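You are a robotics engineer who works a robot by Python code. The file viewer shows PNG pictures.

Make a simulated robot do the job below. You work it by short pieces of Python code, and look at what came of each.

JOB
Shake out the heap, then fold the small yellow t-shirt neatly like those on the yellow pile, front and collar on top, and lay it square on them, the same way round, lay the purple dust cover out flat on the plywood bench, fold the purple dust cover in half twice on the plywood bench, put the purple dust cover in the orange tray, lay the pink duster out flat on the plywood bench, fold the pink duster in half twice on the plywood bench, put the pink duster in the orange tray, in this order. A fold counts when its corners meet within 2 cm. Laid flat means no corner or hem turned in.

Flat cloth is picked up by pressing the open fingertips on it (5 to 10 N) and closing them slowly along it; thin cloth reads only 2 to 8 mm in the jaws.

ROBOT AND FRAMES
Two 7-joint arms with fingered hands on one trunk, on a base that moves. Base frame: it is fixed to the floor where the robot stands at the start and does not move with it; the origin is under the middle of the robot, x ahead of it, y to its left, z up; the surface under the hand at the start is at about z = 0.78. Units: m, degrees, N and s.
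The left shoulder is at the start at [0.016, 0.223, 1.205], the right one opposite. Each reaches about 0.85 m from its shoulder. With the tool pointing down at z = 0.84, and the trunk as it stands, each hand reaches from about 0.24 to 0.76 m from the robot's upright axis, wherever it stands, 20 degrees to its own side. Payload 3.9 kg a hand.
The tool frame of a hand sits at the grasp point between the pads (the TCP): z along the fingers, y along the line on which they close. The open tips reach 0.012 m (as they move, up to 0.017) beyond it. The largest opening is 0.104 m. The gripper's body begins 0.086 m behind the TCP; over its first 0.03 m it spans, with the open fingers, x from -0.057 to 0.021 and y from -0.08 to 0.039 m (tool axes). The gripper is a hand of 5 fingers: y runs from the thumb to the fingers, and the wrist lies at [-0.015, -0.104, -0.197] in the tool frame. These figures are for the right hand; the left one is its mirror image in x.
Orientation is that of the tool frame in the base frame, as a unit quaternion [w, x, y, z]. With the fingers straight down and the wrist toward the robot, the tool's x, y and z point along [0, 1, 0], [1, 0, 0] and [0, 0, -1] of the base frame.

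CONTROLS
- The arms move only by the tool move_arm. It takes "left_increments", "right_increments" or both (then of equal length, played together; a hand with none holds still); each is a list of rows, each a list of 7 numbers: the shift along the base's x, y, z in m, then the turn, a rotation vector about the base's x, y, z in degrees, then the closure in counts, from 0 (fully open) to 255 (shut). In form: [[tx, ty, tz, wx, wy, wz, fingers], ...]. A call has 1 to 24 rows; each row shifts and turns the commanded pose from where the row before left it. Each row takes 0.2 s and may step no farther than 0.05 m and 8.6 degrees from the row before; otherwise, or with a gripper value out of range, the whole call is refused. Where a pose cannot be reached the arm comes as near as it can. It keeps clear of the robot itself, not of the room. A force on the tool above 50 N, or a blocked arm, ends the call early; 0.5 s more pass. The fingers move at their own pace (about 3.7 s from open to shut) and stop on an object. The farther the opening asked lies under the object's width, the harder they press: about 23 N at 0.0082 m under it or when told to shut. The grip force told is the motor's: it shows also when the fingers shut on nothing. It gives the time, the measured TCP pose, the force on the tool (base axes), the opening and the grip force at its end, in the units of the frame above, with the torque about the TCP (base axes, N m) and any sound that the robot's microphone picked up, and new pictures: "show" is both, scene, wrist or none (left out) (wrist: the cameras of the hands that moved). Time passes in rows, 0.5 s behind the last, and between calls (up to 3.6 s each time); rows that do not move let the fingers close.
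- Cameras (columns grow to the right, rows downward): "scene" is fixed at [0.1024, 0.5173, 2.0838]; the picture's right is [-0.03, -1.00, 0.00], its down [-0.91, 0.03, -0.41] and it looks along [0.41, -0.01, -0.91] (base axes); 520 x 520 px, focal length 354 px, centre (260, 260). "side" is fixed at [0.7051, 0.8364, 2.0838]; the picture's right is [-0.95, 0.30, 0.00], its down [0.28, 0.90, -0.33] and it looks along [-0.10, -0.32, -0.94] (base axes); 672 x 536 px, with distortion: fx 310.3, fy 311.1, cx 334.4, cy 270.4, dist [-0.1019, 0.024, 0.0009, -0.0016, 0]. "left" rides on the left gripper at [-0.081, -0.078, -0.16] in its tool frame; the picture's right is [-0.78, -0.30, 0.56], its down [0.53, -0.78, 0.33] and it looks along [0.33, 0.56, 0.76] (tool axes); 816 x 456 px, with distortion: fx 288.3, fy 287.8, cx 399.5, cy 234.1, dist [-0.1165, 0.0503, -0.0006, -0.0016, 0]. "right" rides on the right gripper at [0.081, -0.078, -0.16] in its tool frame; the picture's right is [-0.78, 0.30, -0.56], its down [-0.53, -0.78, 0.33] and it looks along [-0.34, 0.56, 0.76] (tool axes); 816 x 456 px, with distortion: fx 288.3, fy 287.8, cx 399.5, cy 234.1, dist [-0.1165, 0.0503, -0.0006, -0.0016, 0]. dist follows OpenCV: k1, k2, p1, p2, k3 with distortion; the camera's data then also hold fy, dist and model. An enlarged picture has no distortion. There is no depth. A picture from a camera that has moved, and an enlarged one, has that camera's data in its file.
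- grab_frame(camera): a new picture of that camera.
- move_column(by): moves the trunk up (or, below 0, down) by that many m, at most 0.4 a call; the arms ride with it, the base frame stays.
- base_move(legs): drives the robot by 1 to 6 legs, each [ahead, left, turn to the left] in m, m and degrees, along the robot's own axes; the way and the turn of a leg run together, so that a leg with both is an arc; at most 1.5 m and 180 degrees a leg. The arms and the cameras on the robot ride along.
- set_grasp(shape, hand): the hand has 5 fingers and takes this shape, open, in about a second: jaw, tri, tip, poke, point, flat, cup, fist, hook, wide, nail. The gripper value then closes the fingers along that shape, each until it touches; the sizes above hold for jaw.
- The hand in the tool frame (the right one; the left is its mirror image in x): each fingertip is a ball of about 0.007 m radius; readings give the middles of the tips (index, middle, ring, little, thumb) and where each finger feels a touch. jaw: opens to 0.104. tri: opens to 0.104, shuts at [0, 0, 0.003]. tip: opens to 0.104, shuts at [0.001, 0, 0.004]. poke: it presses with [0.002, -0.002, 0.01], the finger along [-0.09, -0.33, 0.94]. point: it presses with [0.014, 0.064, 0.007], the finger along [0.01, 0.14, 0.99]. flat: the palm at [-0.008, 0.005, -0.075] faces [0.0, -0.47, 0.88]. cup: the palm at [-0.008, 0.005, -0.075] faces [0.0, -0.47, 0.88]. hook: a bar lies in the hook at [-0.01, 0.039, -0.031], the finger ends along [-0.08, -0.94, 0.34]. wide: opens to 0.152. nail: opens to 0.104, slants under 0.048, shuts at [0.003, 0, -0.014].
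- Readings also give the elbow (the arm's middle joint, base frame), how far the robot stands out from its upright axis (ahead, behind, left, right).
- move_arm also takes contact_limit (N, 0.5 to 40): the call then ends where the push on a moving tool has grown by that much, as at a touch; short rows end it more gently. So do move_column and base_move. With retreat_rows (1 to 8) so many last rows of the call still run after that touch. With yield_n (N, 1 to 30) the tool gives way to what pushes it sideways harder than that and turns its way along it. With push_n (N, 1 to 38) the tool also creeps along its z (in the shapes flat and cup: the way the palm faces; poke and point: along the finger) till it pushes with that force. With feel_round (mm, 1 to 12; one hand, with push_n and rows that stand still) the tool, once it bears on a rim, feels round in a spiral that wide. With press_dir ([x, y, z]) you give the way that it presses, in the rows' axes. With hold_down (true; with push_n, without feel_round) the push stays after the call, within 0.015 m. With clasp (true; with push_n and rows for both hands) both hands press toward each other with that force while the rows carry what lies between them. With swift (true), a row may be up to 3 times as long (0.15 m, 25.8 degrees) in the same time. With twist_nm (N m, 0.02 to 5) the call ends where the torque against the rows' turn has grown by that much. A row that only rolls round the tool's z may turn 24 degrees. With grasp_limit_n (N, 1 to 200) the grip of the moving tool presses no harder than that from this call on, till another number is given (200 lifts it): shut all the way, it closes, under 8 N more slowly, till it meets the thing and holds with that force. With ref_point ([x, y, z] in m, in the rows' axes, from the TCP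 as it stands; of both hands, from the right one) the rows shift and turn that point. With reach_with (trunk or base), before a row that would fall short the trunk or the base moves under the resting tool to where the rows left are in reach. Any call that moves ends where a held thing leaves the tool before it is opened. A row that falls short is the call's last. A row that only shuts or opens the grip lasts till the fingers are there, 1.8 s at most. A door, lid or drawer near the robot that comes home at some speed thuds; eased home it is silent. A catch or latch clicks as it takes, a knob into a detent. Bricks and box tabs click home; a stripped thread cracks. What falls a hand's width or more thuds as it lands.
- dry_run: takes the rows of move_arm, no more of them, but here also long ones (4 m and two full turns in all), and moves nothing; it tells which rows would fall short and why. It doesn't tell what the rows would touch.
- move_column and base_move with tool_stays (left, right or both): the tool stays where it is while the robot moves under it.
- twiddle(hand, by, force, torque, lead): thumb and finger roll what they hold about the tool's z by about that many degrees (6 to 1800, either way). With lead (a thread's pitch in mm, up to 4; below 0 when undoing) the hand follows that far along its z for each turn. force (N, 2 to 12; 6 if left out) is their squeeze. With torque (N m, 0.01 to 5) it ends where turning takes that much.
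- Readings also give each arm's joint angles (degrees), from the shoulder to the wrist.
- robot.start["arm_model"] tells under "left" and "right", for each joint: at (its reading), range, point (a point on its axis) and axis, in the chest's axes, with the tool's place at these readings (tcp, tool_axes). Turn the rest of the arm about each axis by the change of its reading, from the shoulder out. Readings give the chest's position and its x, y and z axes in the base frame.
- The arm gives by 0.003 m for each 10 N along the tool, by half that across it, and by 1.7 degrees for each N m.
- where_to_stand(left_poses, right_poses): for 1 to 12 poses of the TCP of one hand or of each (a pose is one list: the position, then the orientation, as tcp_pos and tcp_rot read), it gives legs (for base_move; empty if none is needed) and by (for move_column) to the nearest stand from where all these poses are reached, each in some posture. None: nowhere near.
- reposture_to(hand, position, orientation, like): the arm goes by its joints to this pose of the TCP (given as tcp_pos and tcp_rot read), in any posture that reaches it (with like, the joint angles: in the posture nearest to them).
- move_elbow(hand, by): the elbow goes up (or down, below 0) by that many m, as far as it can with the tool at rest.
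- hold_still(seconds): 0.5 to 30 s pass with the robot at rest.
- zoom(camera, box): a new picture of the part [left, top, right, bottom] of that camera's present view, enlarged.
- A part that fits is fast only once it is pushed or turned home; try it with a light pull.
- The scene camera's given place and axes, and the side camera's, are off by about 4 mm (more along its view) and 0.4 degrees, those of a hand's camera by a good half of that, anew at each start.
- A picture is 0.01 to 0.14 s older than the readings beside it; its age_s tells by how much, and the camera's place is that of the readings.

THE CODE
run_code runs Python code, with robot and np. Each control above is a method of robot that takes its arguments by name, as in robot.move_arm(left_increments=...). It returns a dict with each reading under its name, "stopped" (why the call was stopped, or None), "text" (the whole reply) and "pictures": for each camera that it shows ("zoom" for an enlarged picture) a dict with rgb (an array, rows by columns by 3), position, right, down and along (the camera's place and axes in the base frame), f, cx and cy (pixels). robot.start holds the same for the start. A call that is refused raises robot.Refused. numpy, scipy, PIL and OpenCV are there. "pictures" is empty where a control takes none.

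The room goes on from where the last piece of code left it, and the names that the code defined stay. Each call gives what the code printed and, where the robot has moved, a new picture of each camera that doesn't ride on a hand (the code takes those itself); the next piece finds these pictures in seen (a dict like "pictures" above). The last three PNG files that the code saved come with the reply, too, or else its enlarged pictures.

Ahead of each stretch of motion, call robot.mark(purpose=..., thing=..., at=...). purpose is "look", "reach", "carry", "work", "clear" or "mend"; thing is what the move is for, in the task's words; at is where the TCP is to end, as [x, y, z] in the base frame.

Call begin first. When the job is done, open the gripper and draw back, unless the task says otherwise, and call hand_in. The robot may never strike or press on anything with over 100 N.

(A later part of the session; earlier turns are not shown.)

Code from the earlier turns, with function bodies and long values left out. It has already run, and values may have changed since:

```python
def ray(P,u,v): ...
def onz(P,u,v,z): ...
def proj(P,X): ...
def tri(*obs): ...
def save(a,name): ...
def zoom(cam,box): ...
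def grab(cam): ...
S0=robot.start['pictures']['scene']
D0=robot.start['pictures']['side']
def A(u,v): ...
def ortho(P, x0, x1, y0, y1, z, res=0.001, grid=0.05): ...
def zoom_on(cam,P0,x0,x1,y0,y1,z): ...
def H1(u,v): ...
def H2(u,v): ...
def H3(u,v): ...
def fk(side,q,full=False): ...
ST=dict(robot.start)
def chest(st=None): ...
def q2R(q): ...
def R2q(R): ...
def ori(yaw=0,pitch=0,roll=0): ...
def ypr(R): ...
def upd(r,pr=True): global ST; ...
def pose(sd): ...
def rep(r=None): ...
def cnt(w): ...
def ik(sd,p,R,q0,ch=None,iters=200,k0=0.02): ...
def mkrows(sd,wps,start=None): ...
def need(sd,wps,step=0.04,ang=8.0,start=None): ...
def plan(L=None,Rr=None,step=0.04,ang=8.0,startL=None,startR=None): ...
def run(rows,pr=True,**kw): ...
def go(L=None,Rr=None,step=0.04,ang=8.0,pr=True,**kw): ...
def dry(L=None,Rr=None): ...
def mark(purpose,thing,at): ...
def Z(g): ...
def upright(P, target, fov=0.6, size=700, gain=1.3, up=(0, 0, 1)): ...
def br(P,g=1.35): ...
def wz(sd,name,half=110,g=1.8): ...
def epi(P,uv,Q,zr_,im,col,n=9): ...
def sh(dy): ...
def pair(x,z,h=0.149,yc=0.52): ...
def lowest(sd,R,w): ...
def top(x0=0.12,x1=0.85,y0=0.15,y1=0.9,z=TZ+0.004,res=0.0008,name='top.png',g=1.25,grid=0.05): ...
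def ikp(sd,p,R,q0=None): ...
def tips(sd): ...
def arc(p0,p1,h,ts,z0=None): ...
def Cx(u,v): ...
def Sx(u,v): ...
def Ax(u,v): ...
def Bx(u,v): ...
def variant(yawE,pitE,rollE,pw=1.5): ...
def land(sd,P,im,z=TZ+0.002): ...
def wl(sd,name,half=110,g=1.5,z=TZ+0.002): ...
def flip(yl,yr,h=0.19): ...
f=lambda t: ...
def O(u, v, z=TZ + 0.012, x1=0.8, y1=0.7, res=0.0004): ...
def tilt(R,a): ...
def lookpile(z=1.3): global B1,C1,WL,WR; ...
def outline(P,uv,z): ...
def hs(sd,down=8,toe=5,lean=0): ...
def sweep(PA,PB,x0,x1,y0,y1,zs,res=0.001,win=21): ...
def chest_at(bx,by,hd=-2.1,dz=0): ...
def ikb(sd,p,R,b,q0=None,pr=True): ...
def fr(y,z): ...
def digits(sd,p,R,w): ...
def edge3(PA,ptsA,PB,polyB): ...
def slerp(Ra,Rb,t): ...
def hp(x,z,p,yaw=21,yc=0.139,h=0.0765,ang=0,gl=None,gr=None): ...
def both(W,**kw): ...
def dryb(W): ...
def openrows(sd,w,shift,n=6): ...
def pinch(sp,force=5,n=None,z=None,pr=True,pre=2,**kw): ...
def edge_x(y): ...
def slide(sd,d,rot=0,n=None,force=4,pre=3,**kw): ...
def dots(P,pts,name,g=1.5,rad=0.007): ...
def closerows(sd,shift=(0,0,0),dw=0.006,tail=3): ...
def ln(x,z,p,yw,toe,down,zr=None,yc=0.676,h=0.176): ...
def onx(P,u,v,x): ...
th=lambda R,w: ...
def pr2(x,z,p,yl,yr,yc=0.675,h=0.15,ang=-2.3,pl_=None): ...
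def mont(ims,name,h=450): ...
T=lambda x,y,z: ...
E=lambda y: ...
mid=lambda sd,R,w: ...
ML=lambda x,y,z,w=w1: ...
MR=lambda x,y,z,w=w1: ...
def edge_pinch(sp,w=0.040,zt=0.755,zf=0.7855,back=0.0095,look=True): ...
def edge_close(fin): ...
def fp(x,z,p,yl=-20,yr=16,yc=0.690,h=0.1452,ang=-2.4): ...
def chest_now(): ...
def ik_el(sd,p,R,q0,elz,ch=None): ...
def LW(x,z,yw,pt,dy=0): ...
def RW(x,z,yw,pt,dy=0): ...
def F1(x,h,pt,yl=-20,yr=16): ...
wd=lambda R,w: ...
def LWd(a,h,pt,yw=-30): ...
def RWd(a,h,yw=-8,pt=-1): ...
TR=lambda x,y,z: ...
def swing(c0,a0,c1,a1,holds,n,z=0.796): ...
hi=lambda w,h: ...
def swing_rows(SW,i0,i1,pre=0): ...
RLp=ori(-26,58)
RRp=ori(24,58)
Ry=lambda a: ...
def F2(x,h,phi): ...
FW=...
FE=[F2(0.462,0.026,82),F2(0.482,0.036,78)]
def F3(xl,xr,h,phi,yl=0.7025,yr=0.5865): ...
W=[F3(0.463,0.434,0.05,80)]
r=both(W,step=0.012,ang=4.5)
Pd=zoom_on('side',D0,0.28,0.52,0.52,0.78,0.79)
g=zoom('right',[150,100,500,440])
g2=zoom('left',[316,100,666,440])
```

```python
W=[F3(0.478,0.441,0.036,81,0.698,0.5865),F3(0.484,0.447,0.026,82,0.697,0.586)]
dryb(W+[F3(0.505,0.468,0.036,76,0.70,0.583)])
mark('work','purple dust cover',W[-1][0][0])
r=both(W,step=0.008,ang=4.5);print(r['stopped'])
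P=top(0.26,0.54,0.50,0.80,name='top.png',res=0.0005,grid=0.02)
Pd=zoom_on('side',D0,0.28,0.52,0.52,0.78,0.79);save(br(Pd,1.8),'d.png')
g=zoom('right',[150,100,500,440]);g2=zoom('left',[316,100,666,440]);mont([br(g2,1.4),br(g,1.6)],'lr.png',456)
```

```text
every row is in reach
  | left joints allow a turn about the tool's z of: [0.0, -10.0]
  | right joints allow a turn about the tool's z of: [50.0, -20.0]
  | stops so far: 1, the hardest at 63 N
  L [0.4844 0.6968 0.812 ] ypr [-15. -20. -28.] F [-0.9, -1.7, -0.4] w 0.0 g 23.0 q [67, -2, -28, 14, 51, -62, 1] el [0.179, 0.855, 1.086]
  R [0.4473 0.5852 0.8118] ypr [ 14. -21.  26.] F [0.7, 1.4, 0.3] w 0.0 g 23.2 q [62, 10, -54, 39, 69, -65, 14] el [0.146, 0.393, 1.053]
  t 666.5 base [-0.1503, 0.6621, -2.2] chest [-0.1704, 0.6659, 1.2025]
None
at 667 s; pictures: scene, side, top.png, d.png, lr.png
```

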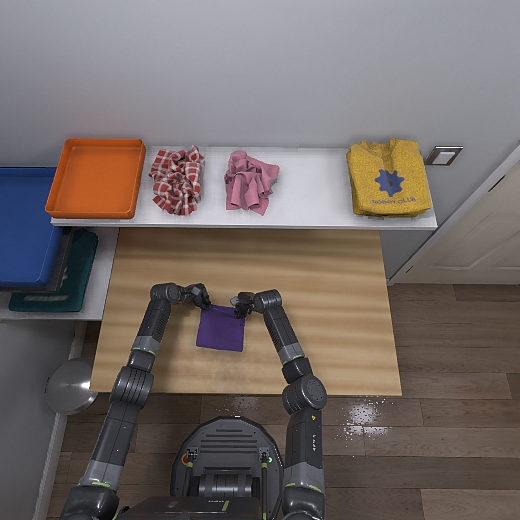

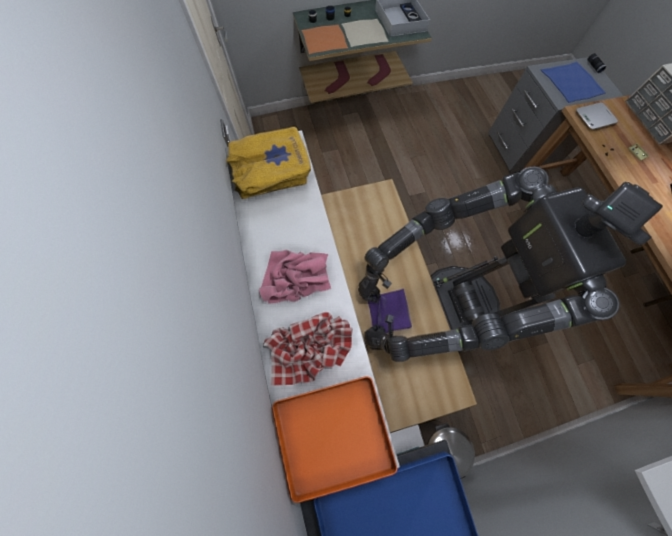

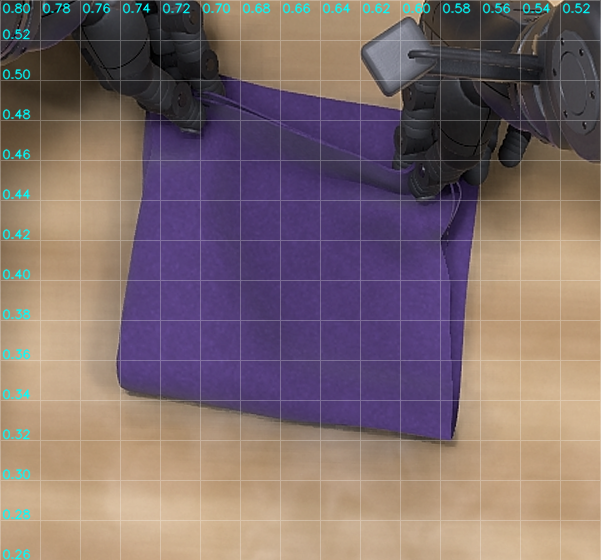

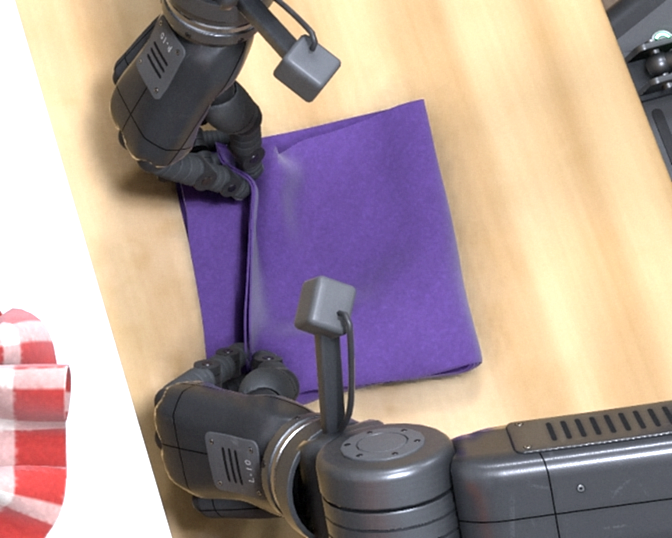

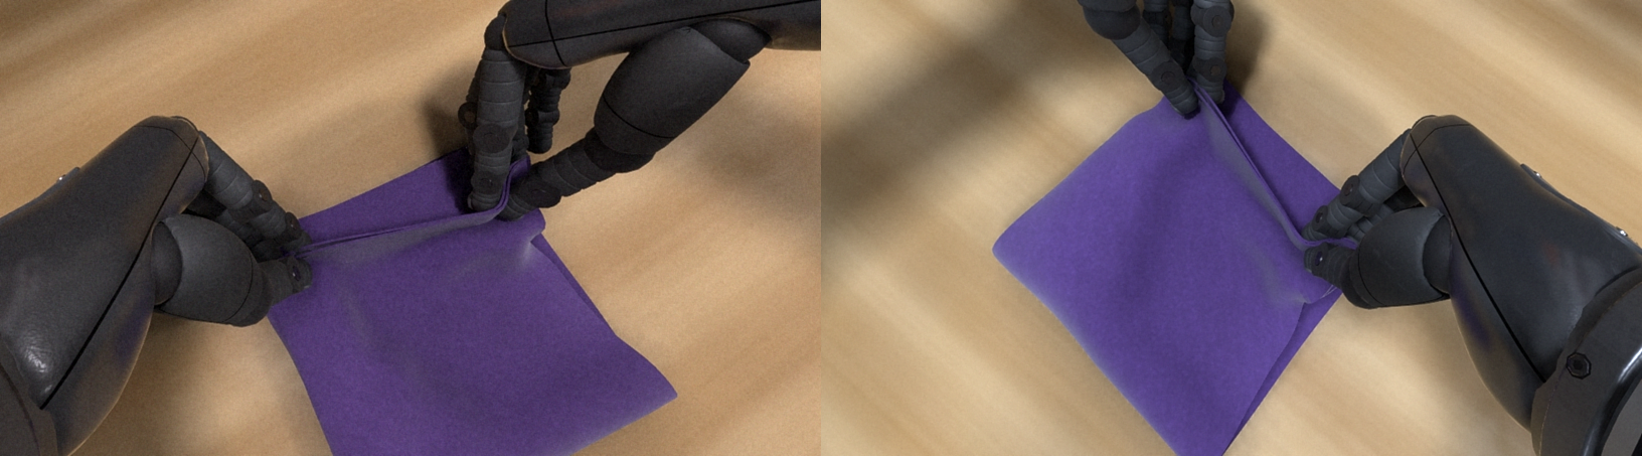

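```python
g=cnt(0.028)
w_=F3(0.487,0.451,0.031,79,0.697,0.586)
mark('clear','purple dust cover',w_[0][0]+[0.02,0,0.02])
r=go([(w_[0][0],w_[0][1],g,6),(None,None,g,1)],[(w_[1][0],w_[1][1],g,6),(None,None,g,1)])
a=zoom('left',[350,200,520,340]);b=zoom('right',[296,200,466,340]);mont([br(a,1.8),br(b,2.0)],'lr.png',456)
a=zoom('left',[520,130,640,230]);b=zoom('right',[180,100,320,220]);mont([br(a,1.8),br(b,2.0)],'lr2.png',456)
```

```text
| left joints allow a turn about the tool's z of: [0.0, -30.0]
  | right joints allow a turn about the tool's z of: [60.0, -30.0]
  | stops so far: 1, the hardest at 63 N
  L [0.4877 0.6977 0.8166] ypr [-14. -19. -27.] F [0.0, 0.0, -0.1] w 0.029 g 0.1 q [65, 1, -34, 22, 55, -63, 6] el [0.174, 0.87, 1.07]
  R [0.4487 0.5843 0.818 ] ypr [ 13. -18.  24.] F [-0.2, -0.3, -0.2] w 0.0283 g 0.0 q [61, 12, -54, 46, 67, -64, 17] el [0.14, 0.379, 1.047]
  t 668.8 base [-0.1503, 0.6621, -2.2] chest [-0.1707, 0.666, 1.202]
at 669 s; pictures: scene, side, lr.png, lr2.png
```

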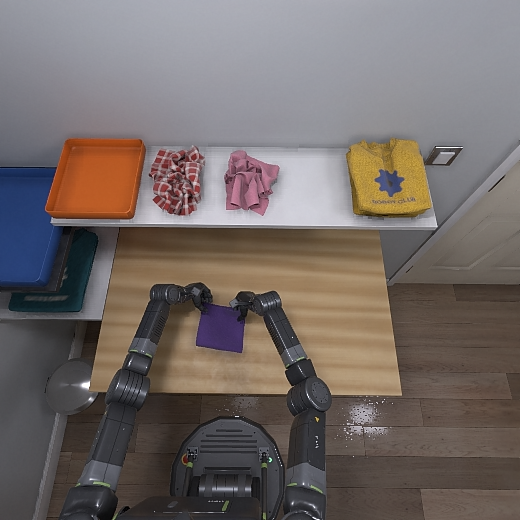

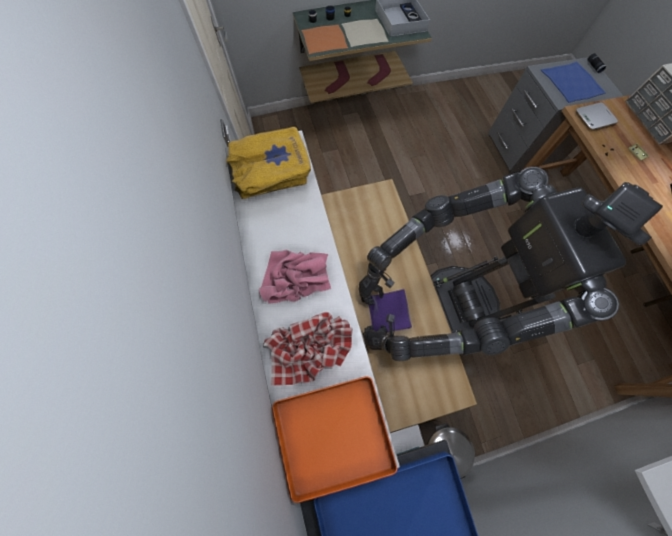

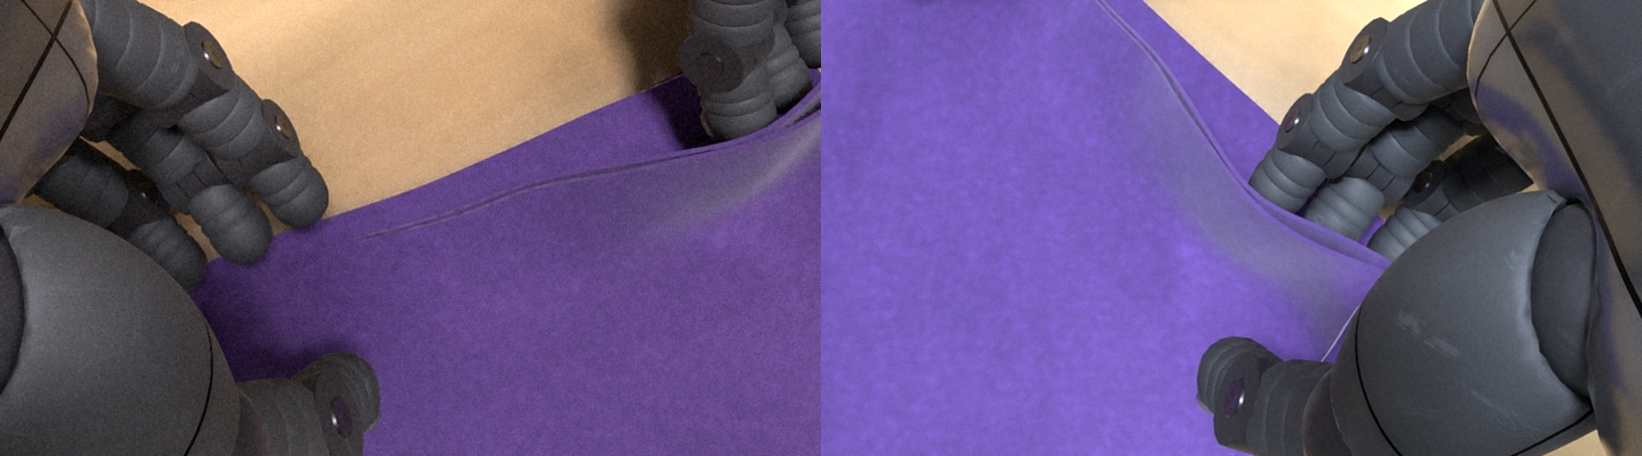

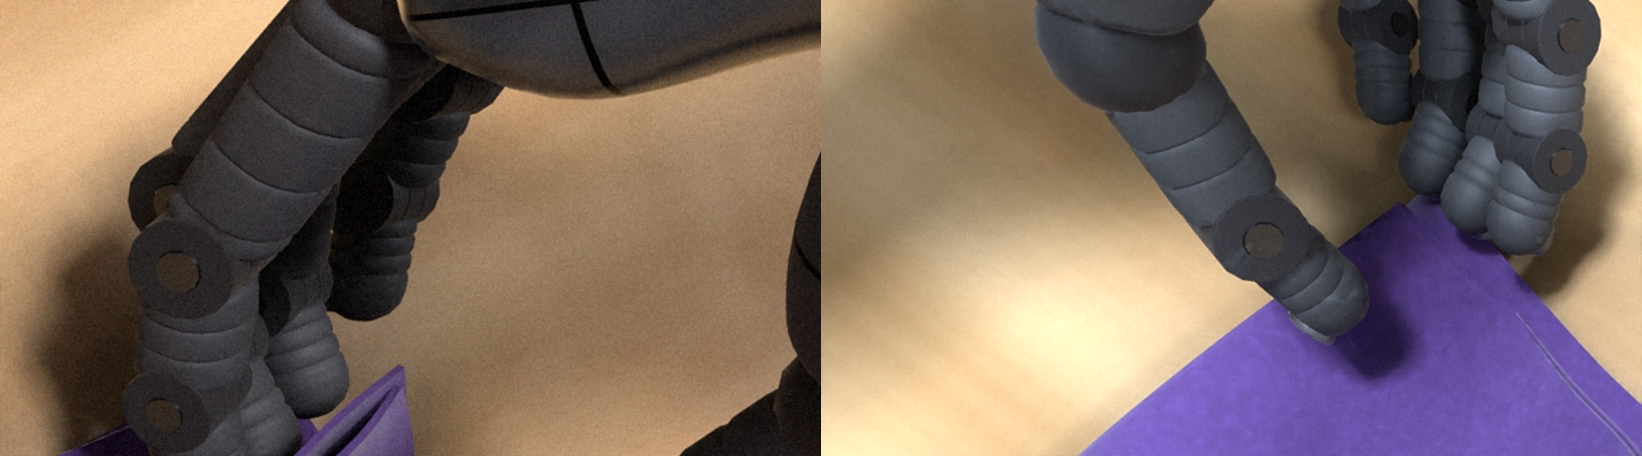

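```python
pL,RL=pose('left');pR,RR=pose('right')
WL=[(pL+[0.002,0.003,0.012],Ry(74)@RLp,None,2),(pL+[-0.005,0.02,0.03],Ry(68)@RLp,None,2),([0.43,0.80,0.875],ori(-20,6),None,5)]
WR=[(pR+[0.016,-0.002,0.001],Ry(76)@RRp,None,2),(pR+[0.03,-0.008,0.012],Ry(70)@RRp,None,2),([0.45,0.52,0.875],ori(18,4),None,5)]
dry([w[:3] for w in WL],[w[:3] for w in WR])
mark('clear','purple dust cover',WR[-1][0])
r=go(WL,WR);print(r['stopped'])
P=top(0.28,0.56,0.50,0.80,name='top.png',res=0.0004,grid=0.02)
Pd=zoom_on('side',D0,0.31,0.52,0.54,0.76,0.79);save(br(Pd,1.8),'d.png')
g=zoom('right',[100,60,440,400]);g2=zoom('left',[376,60,716,400]);mont([br(g2,1.5),br(g,1.7)],'lr.png',456)
```

```text
every row is in reach
  | left joints allow a turn about the tool's z of: [110.0, -150.0]
  | right joints allow a turn about the tool's z of: [120.0, -80.0]
  | stops so far: 1, the hardest at 63 N
  L [0.4274 0.7997 0.877 ] ypr [-20.   6.   0.] F [-0.3, 0.0, 0.2] w 0.0288 g 0.1 q [42, 31, -42, 93, 33, -65, 22] el [0.08, 1.037, 0.994]
  R [0.4496 0.5211 0.8758] ypr [18.  4.  0.] F [0.1, 0.1, -0.1] w 0.0283 g 0.1 q [58, 30, -62, 82, 43, -57, 28] el [0.102, 0.282, 1.051]
  t 671.9 base [-0.1503, 0.6621, -2.2] chest [-0.1717, 0.6664, 1.2018]
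None
at 672 s; pictures: scene, side, top.png, d.png, lr.png
```

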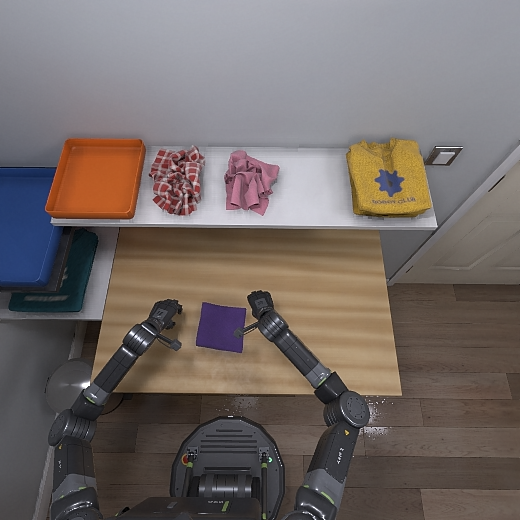

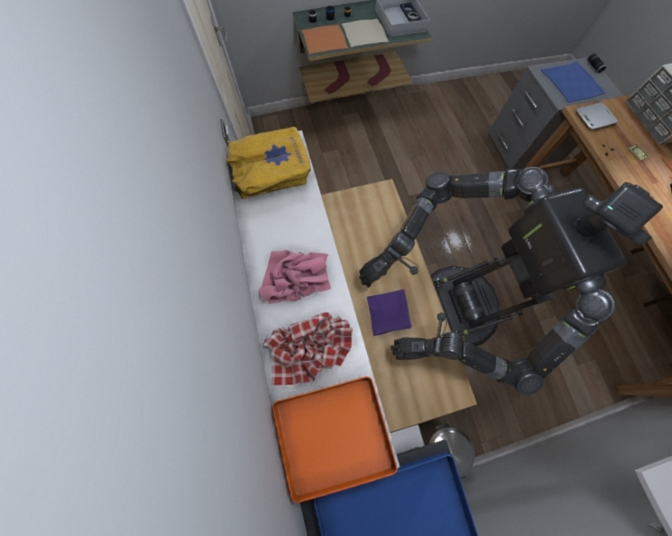

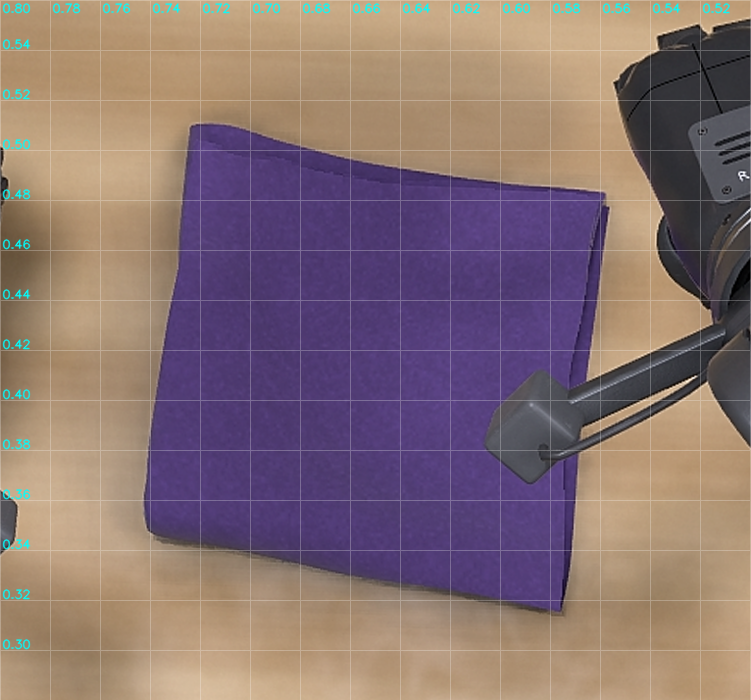

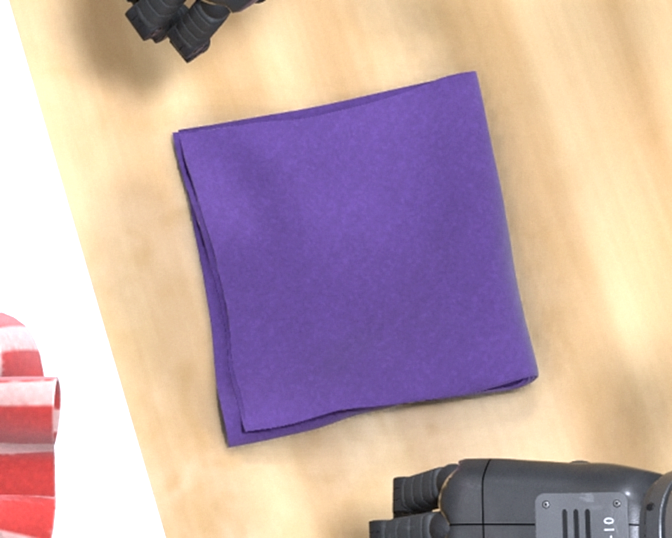

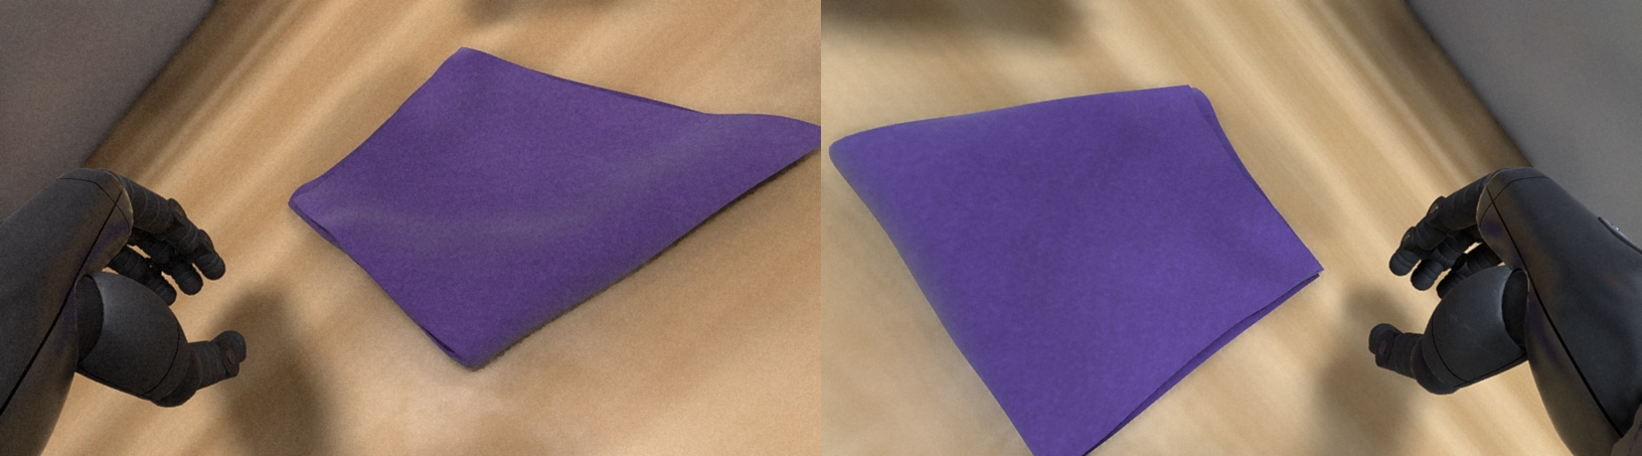

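```python
print(ST['trunk travel left (down, up)'],ST['stands out'])
RLp=ori(-22,58);wL=0.064;yP=0.735
preL=np.array([E(yP)-0.0095,yP,0.752])-th(RLp,wL)
digits('left',preL,RLp,wL)
WL=[([0.27,0.80,0.875],ori(-20,28),cnt(wL)),([0.165,0.77,0.835],ori(-20,48),None),(preL+[-0.035,0.015,0.003],RLp,None),(preL,None,None)]
WR=[([0.43,0.60,0.85],ori(42,2),cnt(0.02)),([0.425,0.640,0.82],ori(52,1),None),([0.425,0.640,0.807],None,None),([0.425,0.640,0.802],None,None)]
digits('right',[0.26,0.731,0.80],ori(60,1),0.02)
dry(WL+[(preL,None,None)],WR+[([0.26,0.731,0.80],ori(60,1),None)])
for b in ((0.05,0.77,-2.2,0),(0.05,0.77,-2.2,0.1),(0.0,0.77,-2.2,0.1),(0.05,0.77,-2.2,0.2)):
    print(b);q=[30,30,-40,100,20,-60,30]
    for p,pt in (([0.55,0.96,1.47],45),([0.80,0.962,1.43],42),([0.74,0.964,1.34],30),([0.665,0.967,1.265],14)):
        q=ikb('left',np.array(p),ori(-22,pt),b,q)
```

```text
[-0.316, 0.075] [0.67, 0.36, 0.46, 0.45]
   idx [0.209 0.714 0.818]   mid [0.215 0.729 0.818]   ring [0.218 0.746 0.82 ]   lit [0.213 0.765 0.827]   th [0.172 0.735 0.752]   ringPIP [0.194 0.759 0.851]   litPIP [0.19  0.777 0.854]   thIP [0.145 0.746 0.753]   thB [0.119 0.756 0.761]   wrist [-0.012  0.825  0.803]   cam [-0.006  0.719  0.805]
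   idx [0.263 0.749 0.796]   mid [0.278 0.74  0.796]   ring [0.293 0.732 0.8  ]   lit [0.306 0.724 0.814]   th [0.252 0.716 0.797]   ringPIP [0.306 0.748 0.841]   litPIP [0.317 0.738 0.851]   thIP [0.24  0.696 0.821]   thB [0.229 0.677 0.849]   wrist [0.219 0.63  0.995]   cam [0.149 0.702 0.959]
every row is in reach
(0.05, 0.77, -2.2, 0)
l [0.55 0.96 1.47] [102, 40, -30, 99, 61, -85, 26] err 0.0 0.0 el [0.33 1.19 1.26] wr [0.36 1.05 1.54]
l [0.8   0.962 1.43 ] [109, 16, -35, 30, 60, -55, -15] err 0.0 0.0 el [0.38 1.06 1.32] wr [0.61 1.05 1.51]
l [0.74  0.964 1.34 ] [96, 29, -41, 62, 60, -70, 3] err 0.0 0.0 el [0.37 1.13 1.24] wr [0.57 1.05 1.46]
l [0.665 0.967 1.265] [94, 38, -49, 79, 68, -83, 14] err 0.0 0.0 el [0.35 1.17 1.23] wr [0.53 1.04 1.43]
(0.05, 0.77, -2.2, 0.1)
l [0.55 0.96 1.47] [83, 48, -26, 115, 58, -79, 31] err 0.0 0.0 el [0.31 1.22 1.29] wr [0.36 1.05 1.54]
l [0.8   0.962 1.43 ] [91, 25, -37, 55, 58, -52, -4] err 0.0 0.0 el [0.38 1.11 1.32] wr [0.61 1.05 1.51]
l [0.74  0.964 1.34 ] [82, 35, -41, 76, 58, -63, 9] err 0.0 0.0 el [0.36 1.16 1.27] wr [0.57 1.05 1.46]
l [0.665 0.967 1.265] [80, 43, -49, 89, 63, -75, 18] err 0.0 0.0 el [0.33 1.2  1.27] wr [0.53 1.04 1.43]
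(0.0, 0.77, -2.2, 0.1)
l [0.55 0.96 1.47] [82, 43, -27, 106, 55, -75, 25] err 0.0 0.0 el [0.28 1.2  1.28] wr [0.36 1.05 1.54]
l [0.8   0.962 1.43 ] [100, 14, -31, 26, 62, -46, -24] err 0.0 0.0 el [0.34 1.05 1.37] wr [0.61 1.05 1.51]
l [0.74  0.964 1.34 ] [86, 26, -38, 59, 57, -60, -2] err 0.0 0.0 el [0.33 1.12 1.29] wr [0.57 1.05 1.46]
l [0.665 0.967 1.265] [81, 35, -46, 75, 61, -74, 9] err 0.0 0.0 el [0.31 1.16 1.27] wr [0.53 1.04 1.43]
(0.05, 0.77, -2.2, 0.2)
l [0.55 0.96 1.47] [61, 53, -20, 127, 51, -69, 34] err 0.0 0.0 el [0.27 1.24 1.32] wr [0.36 1.05 1.54]
l [0.8   0.962 1.43 ] [77, 29, -36, 67, 55, -45, 0] err 0.0 0.0 el [0.37 1.13 1.35] wr [0.61 1.05 1.51]
l [0.74  0.964 1.34 ] [68, 37, -40, 82, 53, -55, 10] err 0.0 0.0 el [0.34 1.17 1.31] wr [0.57 1.05 1.46]
l [0.665 0.967 1.265] [66, 44, -46, 94, 56, -67, 18] err 0.0 0.0 el [0.31 1.2  1.31] wr [0.53 1.04 1.43]
at 672 s; pictures: scene, side
```

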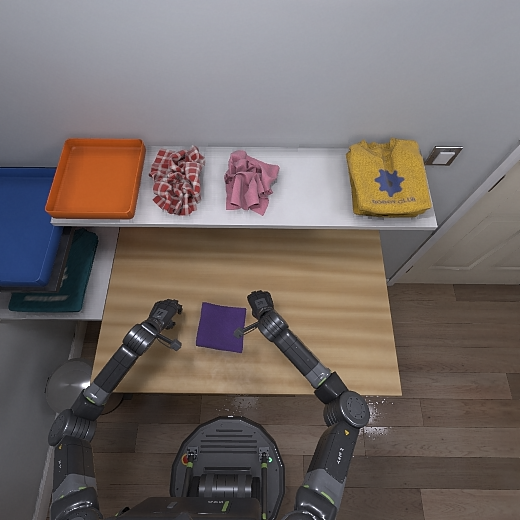

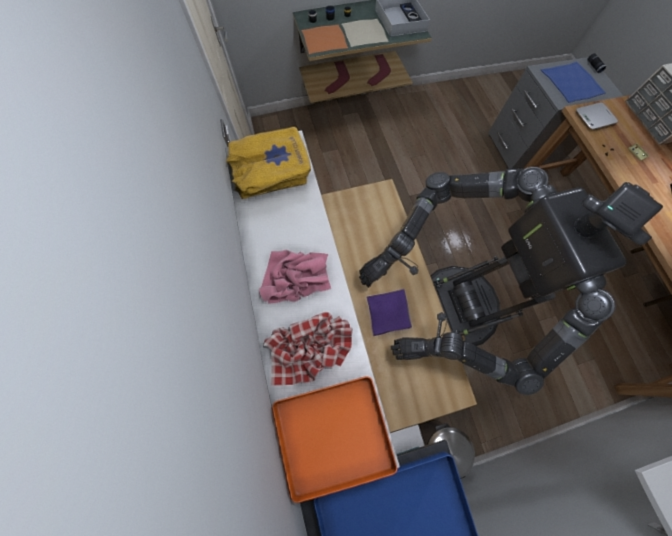

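```python
mark('reach','purple dust cover',[0.425,0.640,0.80])
r=go(WL,WR,step=0.035,ang=5.5,pr=False);print(r['stopped'])
mark('carry','purple dust cover',[0.26,0.731,0.80])
r=slide('right',(-0.165,0.091),rot=8,n=12,force=3,pre=4);print(r['stopped'])
P=top(0.10,0.40,0.58,0.90,name='top.png',res=0.0004,grid=0.02)
ZL=wz('left','l.png',half=100,g=1.4)
g=grab('right');save(br(g,1.6),'r.png')
```

```text
None
  | right joints allow a turn about the tool's z of: [90.0, -120.0]
  | stops so far: 1, the hardest at 63 N
  L [0.1878 0.7288 0.7862] ypr [-22.  58.   0.] F [-0.7, 0.1, 0.5] w 0.0636 g 0.1 q [-32, -3, -8, 104, -36, 27, 27] el [-0.288, 0.874, 0.918]
  R [0.2594 0.7317 0.7939] ypr [60.  1. -0.] F [1.0, -0.7, 3.7] w 0.0178 g 1.0 q [47, 17, -74, 94, 42, -56, 9] el [0.088, 0.357, 0.985]
  t 679.6 base [-0.1503, 0.6621, -2.2] chest [-0.1749, 0.6665, 1.2027]
None
at 680 s; pictures: scene, side, top.png, l.png, r.png
```

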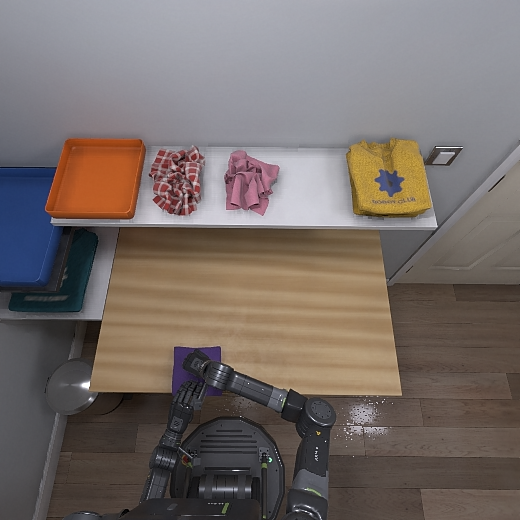

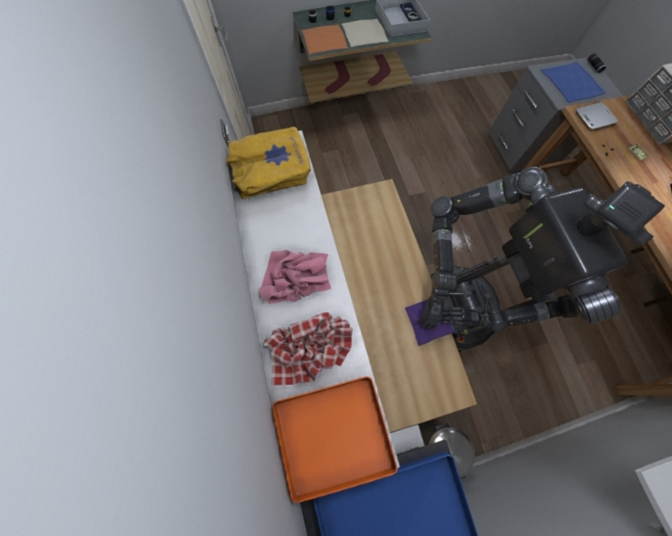

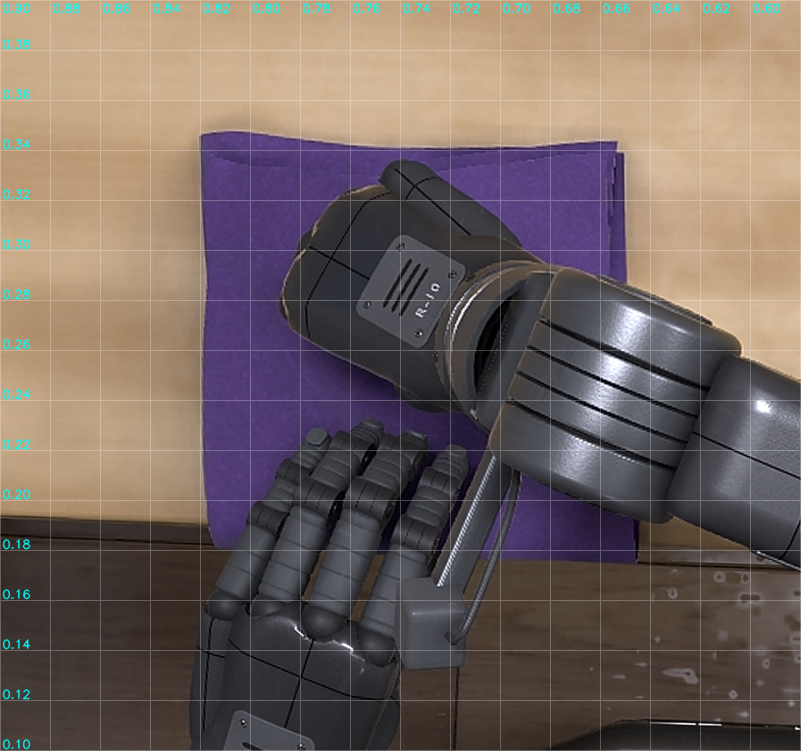

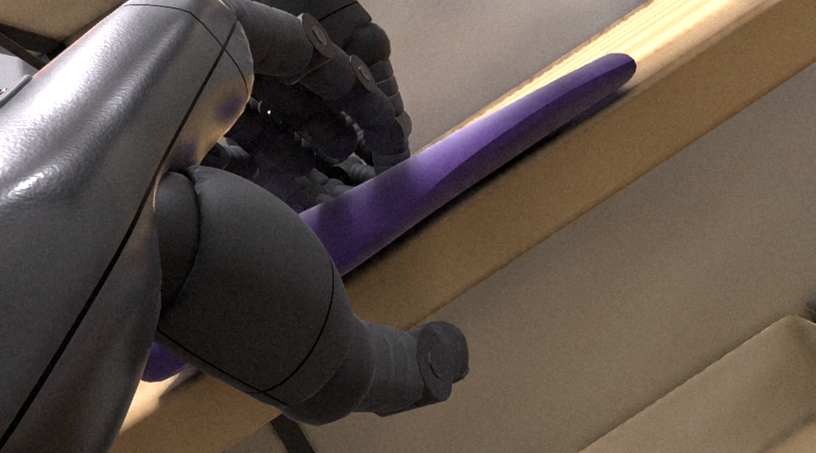

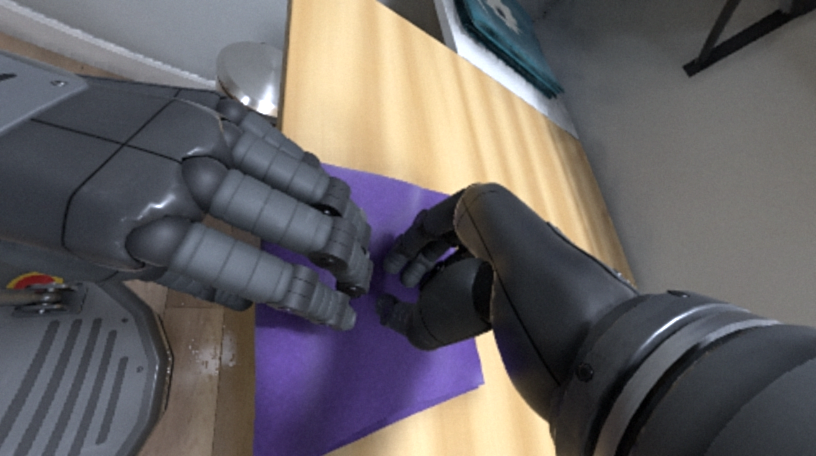

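```python
p1=np.array([E(yP)-0.0105,yP,0.758])-th(RLp,0.05)
go([(p1,None,cnt(0.05),2)],None,pr=False)
r=slide('right',(-0.014,-0.002),n=3,force=3,pre=0);print(r['stopped'])
pR,RR=pose('right')
mark('reach','purple dust cover',[0.175,0.735,0.796])
r=go(None,[(pR+[0.002,0,0.02],None,None,2),(pR+[0.03,-0.10,0.07],ori(45,10),cnt(0.03),4)],pr=False)
P=top(0.10,0.40,0.58,0.90,name='top.png',res=0.0004,grid=0.02)
ZL=wz('left','l.png',half=100,g=1.4)
```

```text
| right joints allow a turn about the tool's z of: [90.0, -140.0]
  | stops so far: 1, the hardest at 63 N
  L [0.1845 0.7287 0.7865] ypr [-22.  58.   0.] F [-0.4, 0.1, 0.3] w 0.0492 g 0.0 q [-32, -1, -9, 104, -32, 26, 24] el [-0.29, 0.882, 0.918]
  R [0.245  0.73   0.7941] ypr [60.  1. -0.] F [1.5, -0.2, 4.1] w 0.017 g 1.2 q [46, 18, -74, 97, 41, -57, 11] el [0.082, 0.351, 0.98]
  t 682.0 base [-0.1503, 0.6621, -2.2] chest [-0.175, 0.6664, 1.2021]
None
at 684 s; pictures: scene, side, top.png, l.png
```

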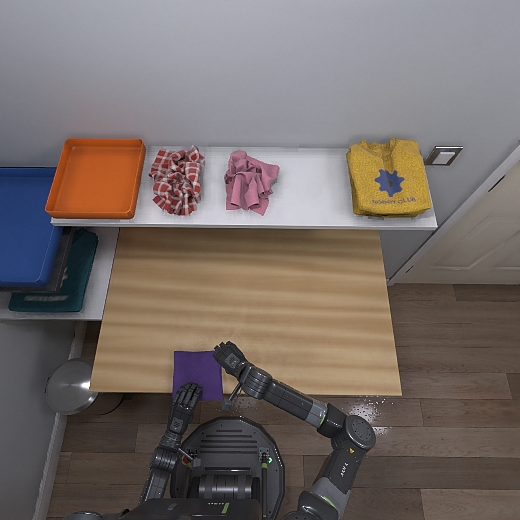

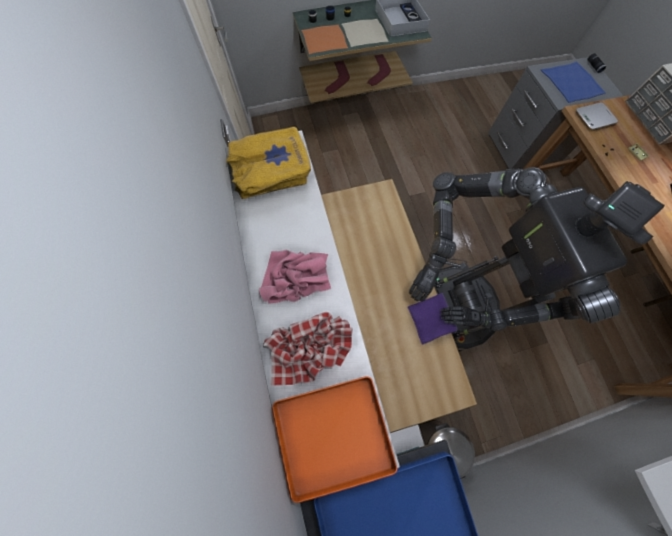

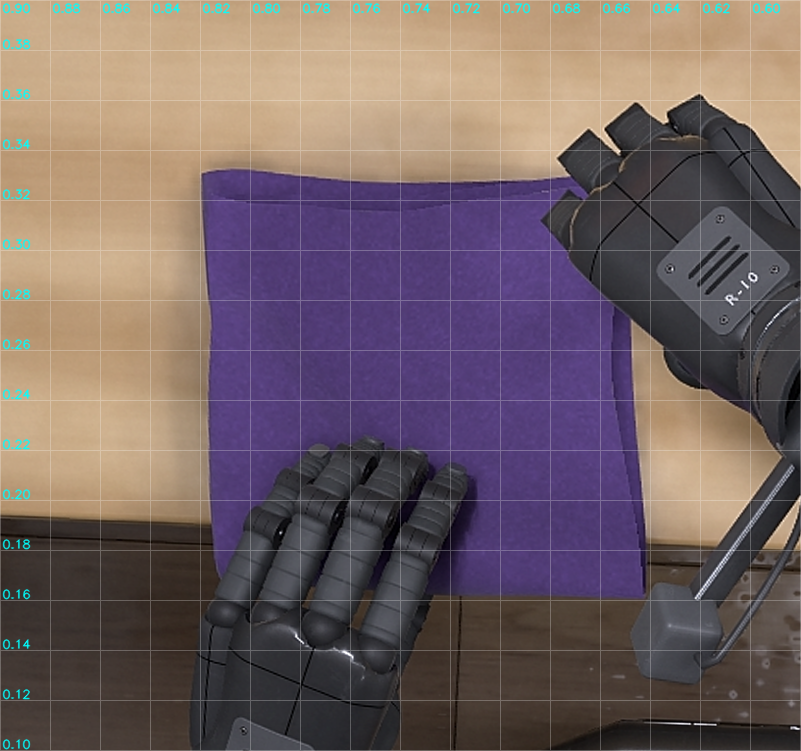

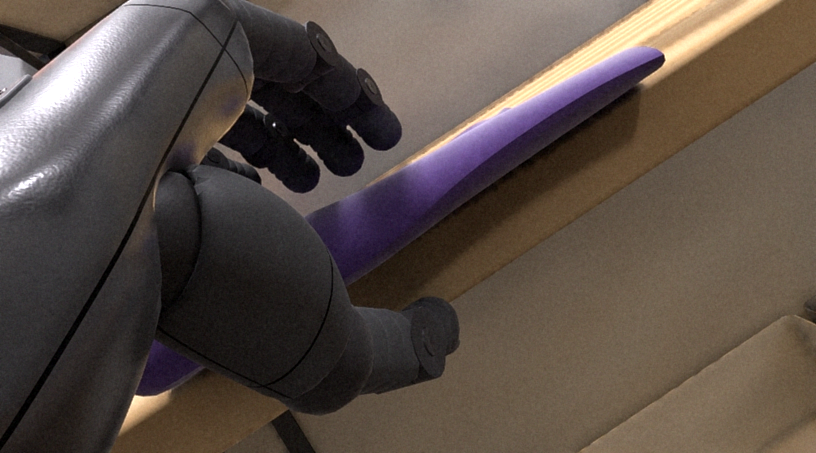

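```python
Rc=ori(-22,72)
pm=np.array([E(yP)-0.0095,yP,0.772])-th(Rc,0.026);pf=np.array([E(yP)-0.0085,yP,0.7835])-th(Rc,0.004)
digits('left',pf,Rc,0.004)
dry([(pm,Rc,None),(pf,None,None)],None)
```

```text
idx [0.177 0.727 0.8  ]   mid [0.183 0.743 0.8  ]   ring [0.186 0.76  0.802]   lit [0.179 0.779 0.806]   th [0.173 0.735 0.784]   ringPIP [0.159 0.774 0.837]   litPIP [0.155 0.792 0.837]   thIP [0.143 0.747 0.766]   thB [0.111 0.76  0.75 ]   wrist [-0.025  0.831  0.755]   cam [-0.021  0.726  0.768]
every row is in reach
at 684 s; pictures: scene, side
```

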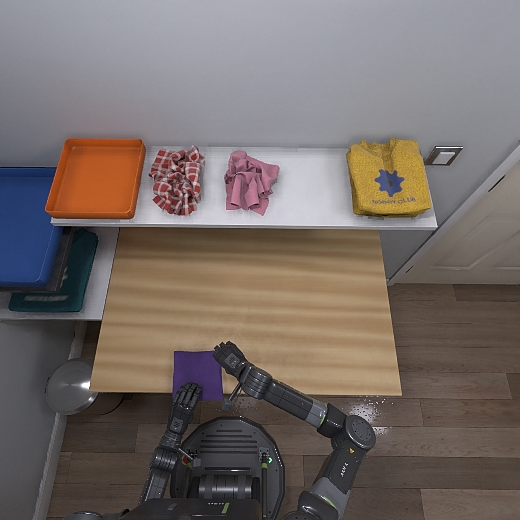

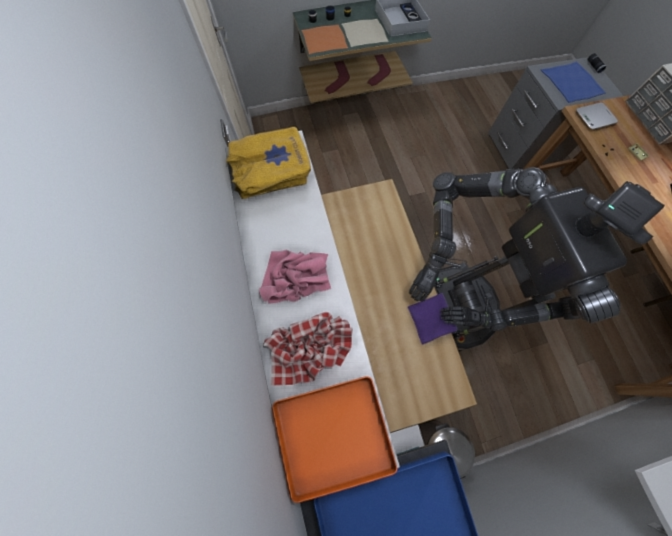

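```python
PK1=zoom_on('scene',S0,0.60,0.85,0.42,0.65,1.25);PK2=zoom_on('side',D0,0.60,0.85,0.42,0.65,1.25)
r=go([(pm,Rc,cnt(0.026),5),(pf,None,255,5),(None,None,255,3)],None);print(r['stopped'],tips('left'))
pL,_=pose('left')
mark('carry','purple dust cover',[0.665,0.967,1.265])
r=go([(pL+[0.002,0,0.018],ori(-22,66),None,2),(pL+[0.03,0.004,0.06],ori(-22,50),None,4)],None);print(r['stopped'])
P=top(0.10,0.40,0.58,0.90,name='top.png',res=0.0005,grid=0.02)
g=zoom('right',[100,60,460,380]);save(br(g,1.6),'r.png')
mont([br(PK1,1.0),br(PK2,1.0)],'pink.png',620)
```

```text
| left joints allow a turn about the tool's z of: [90.0, -30.0]
  | stops so far: 1, the hardest at 63 N
  L [0.1726 0.7352 0.793 ] ypr [-22.  72.  -0.] F [-0.1, 0.3, 0.9] w 0.0 g 17.2 q [-29, 4, -14, 93, -8, 46, 5] el [-0.272, 0.914, 0.909]
  R [0.2747 0.6288 0.8623] ypr [45. 10.  0.] F [0.2, 0.1, -0.3] w 0.0312 g 0.1 q [42, 35, -62, 114, 37, -56, 22] el [0.041, 0.261, 0.998]
  t 688.7 base [-0.1503, 0.6621, -2.2] chest [-0.1749, 0.6659, 1.2022]
None [[0.1732 0.7229 0.7934]
 [0.1838 0.7423 0.7969]
 [0.1849 0.7608 0.795 ]
 [0.1793 0.7792 0.7981]
 [0.1731 0.7341 0.781 ]]
  | left joints allow a turn about the tool's z of: [280.0, -10.0]
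  | stops so far: 1, the hardest at 63 N
  L [0.2027 0.7393 0.8528] ypr [-22.  50.  -0.] F [-0.4, 0.3, 0.0] w 0.0 g 23.0 q [-30, 11, -17, 124, -9, -4, 9] el [-0.273, 0.952, 0.916]
  R [0.275  0.629  0.8622] ypr [45. 10.  0.] F [-0.1, -0.1, -0.3] w 0.0312 g 0.0 q [42, 35, -62, 114, 37, -56, 22] el [0.041, 0.261, 0.998]
  t 690.3 base [-0.1503, 0.6621, -2.2] chest [-0.1745, 0.6662, 1.2022]
None
at 690 s; pictures: scene, side, top.png, r.png, pink.png
```

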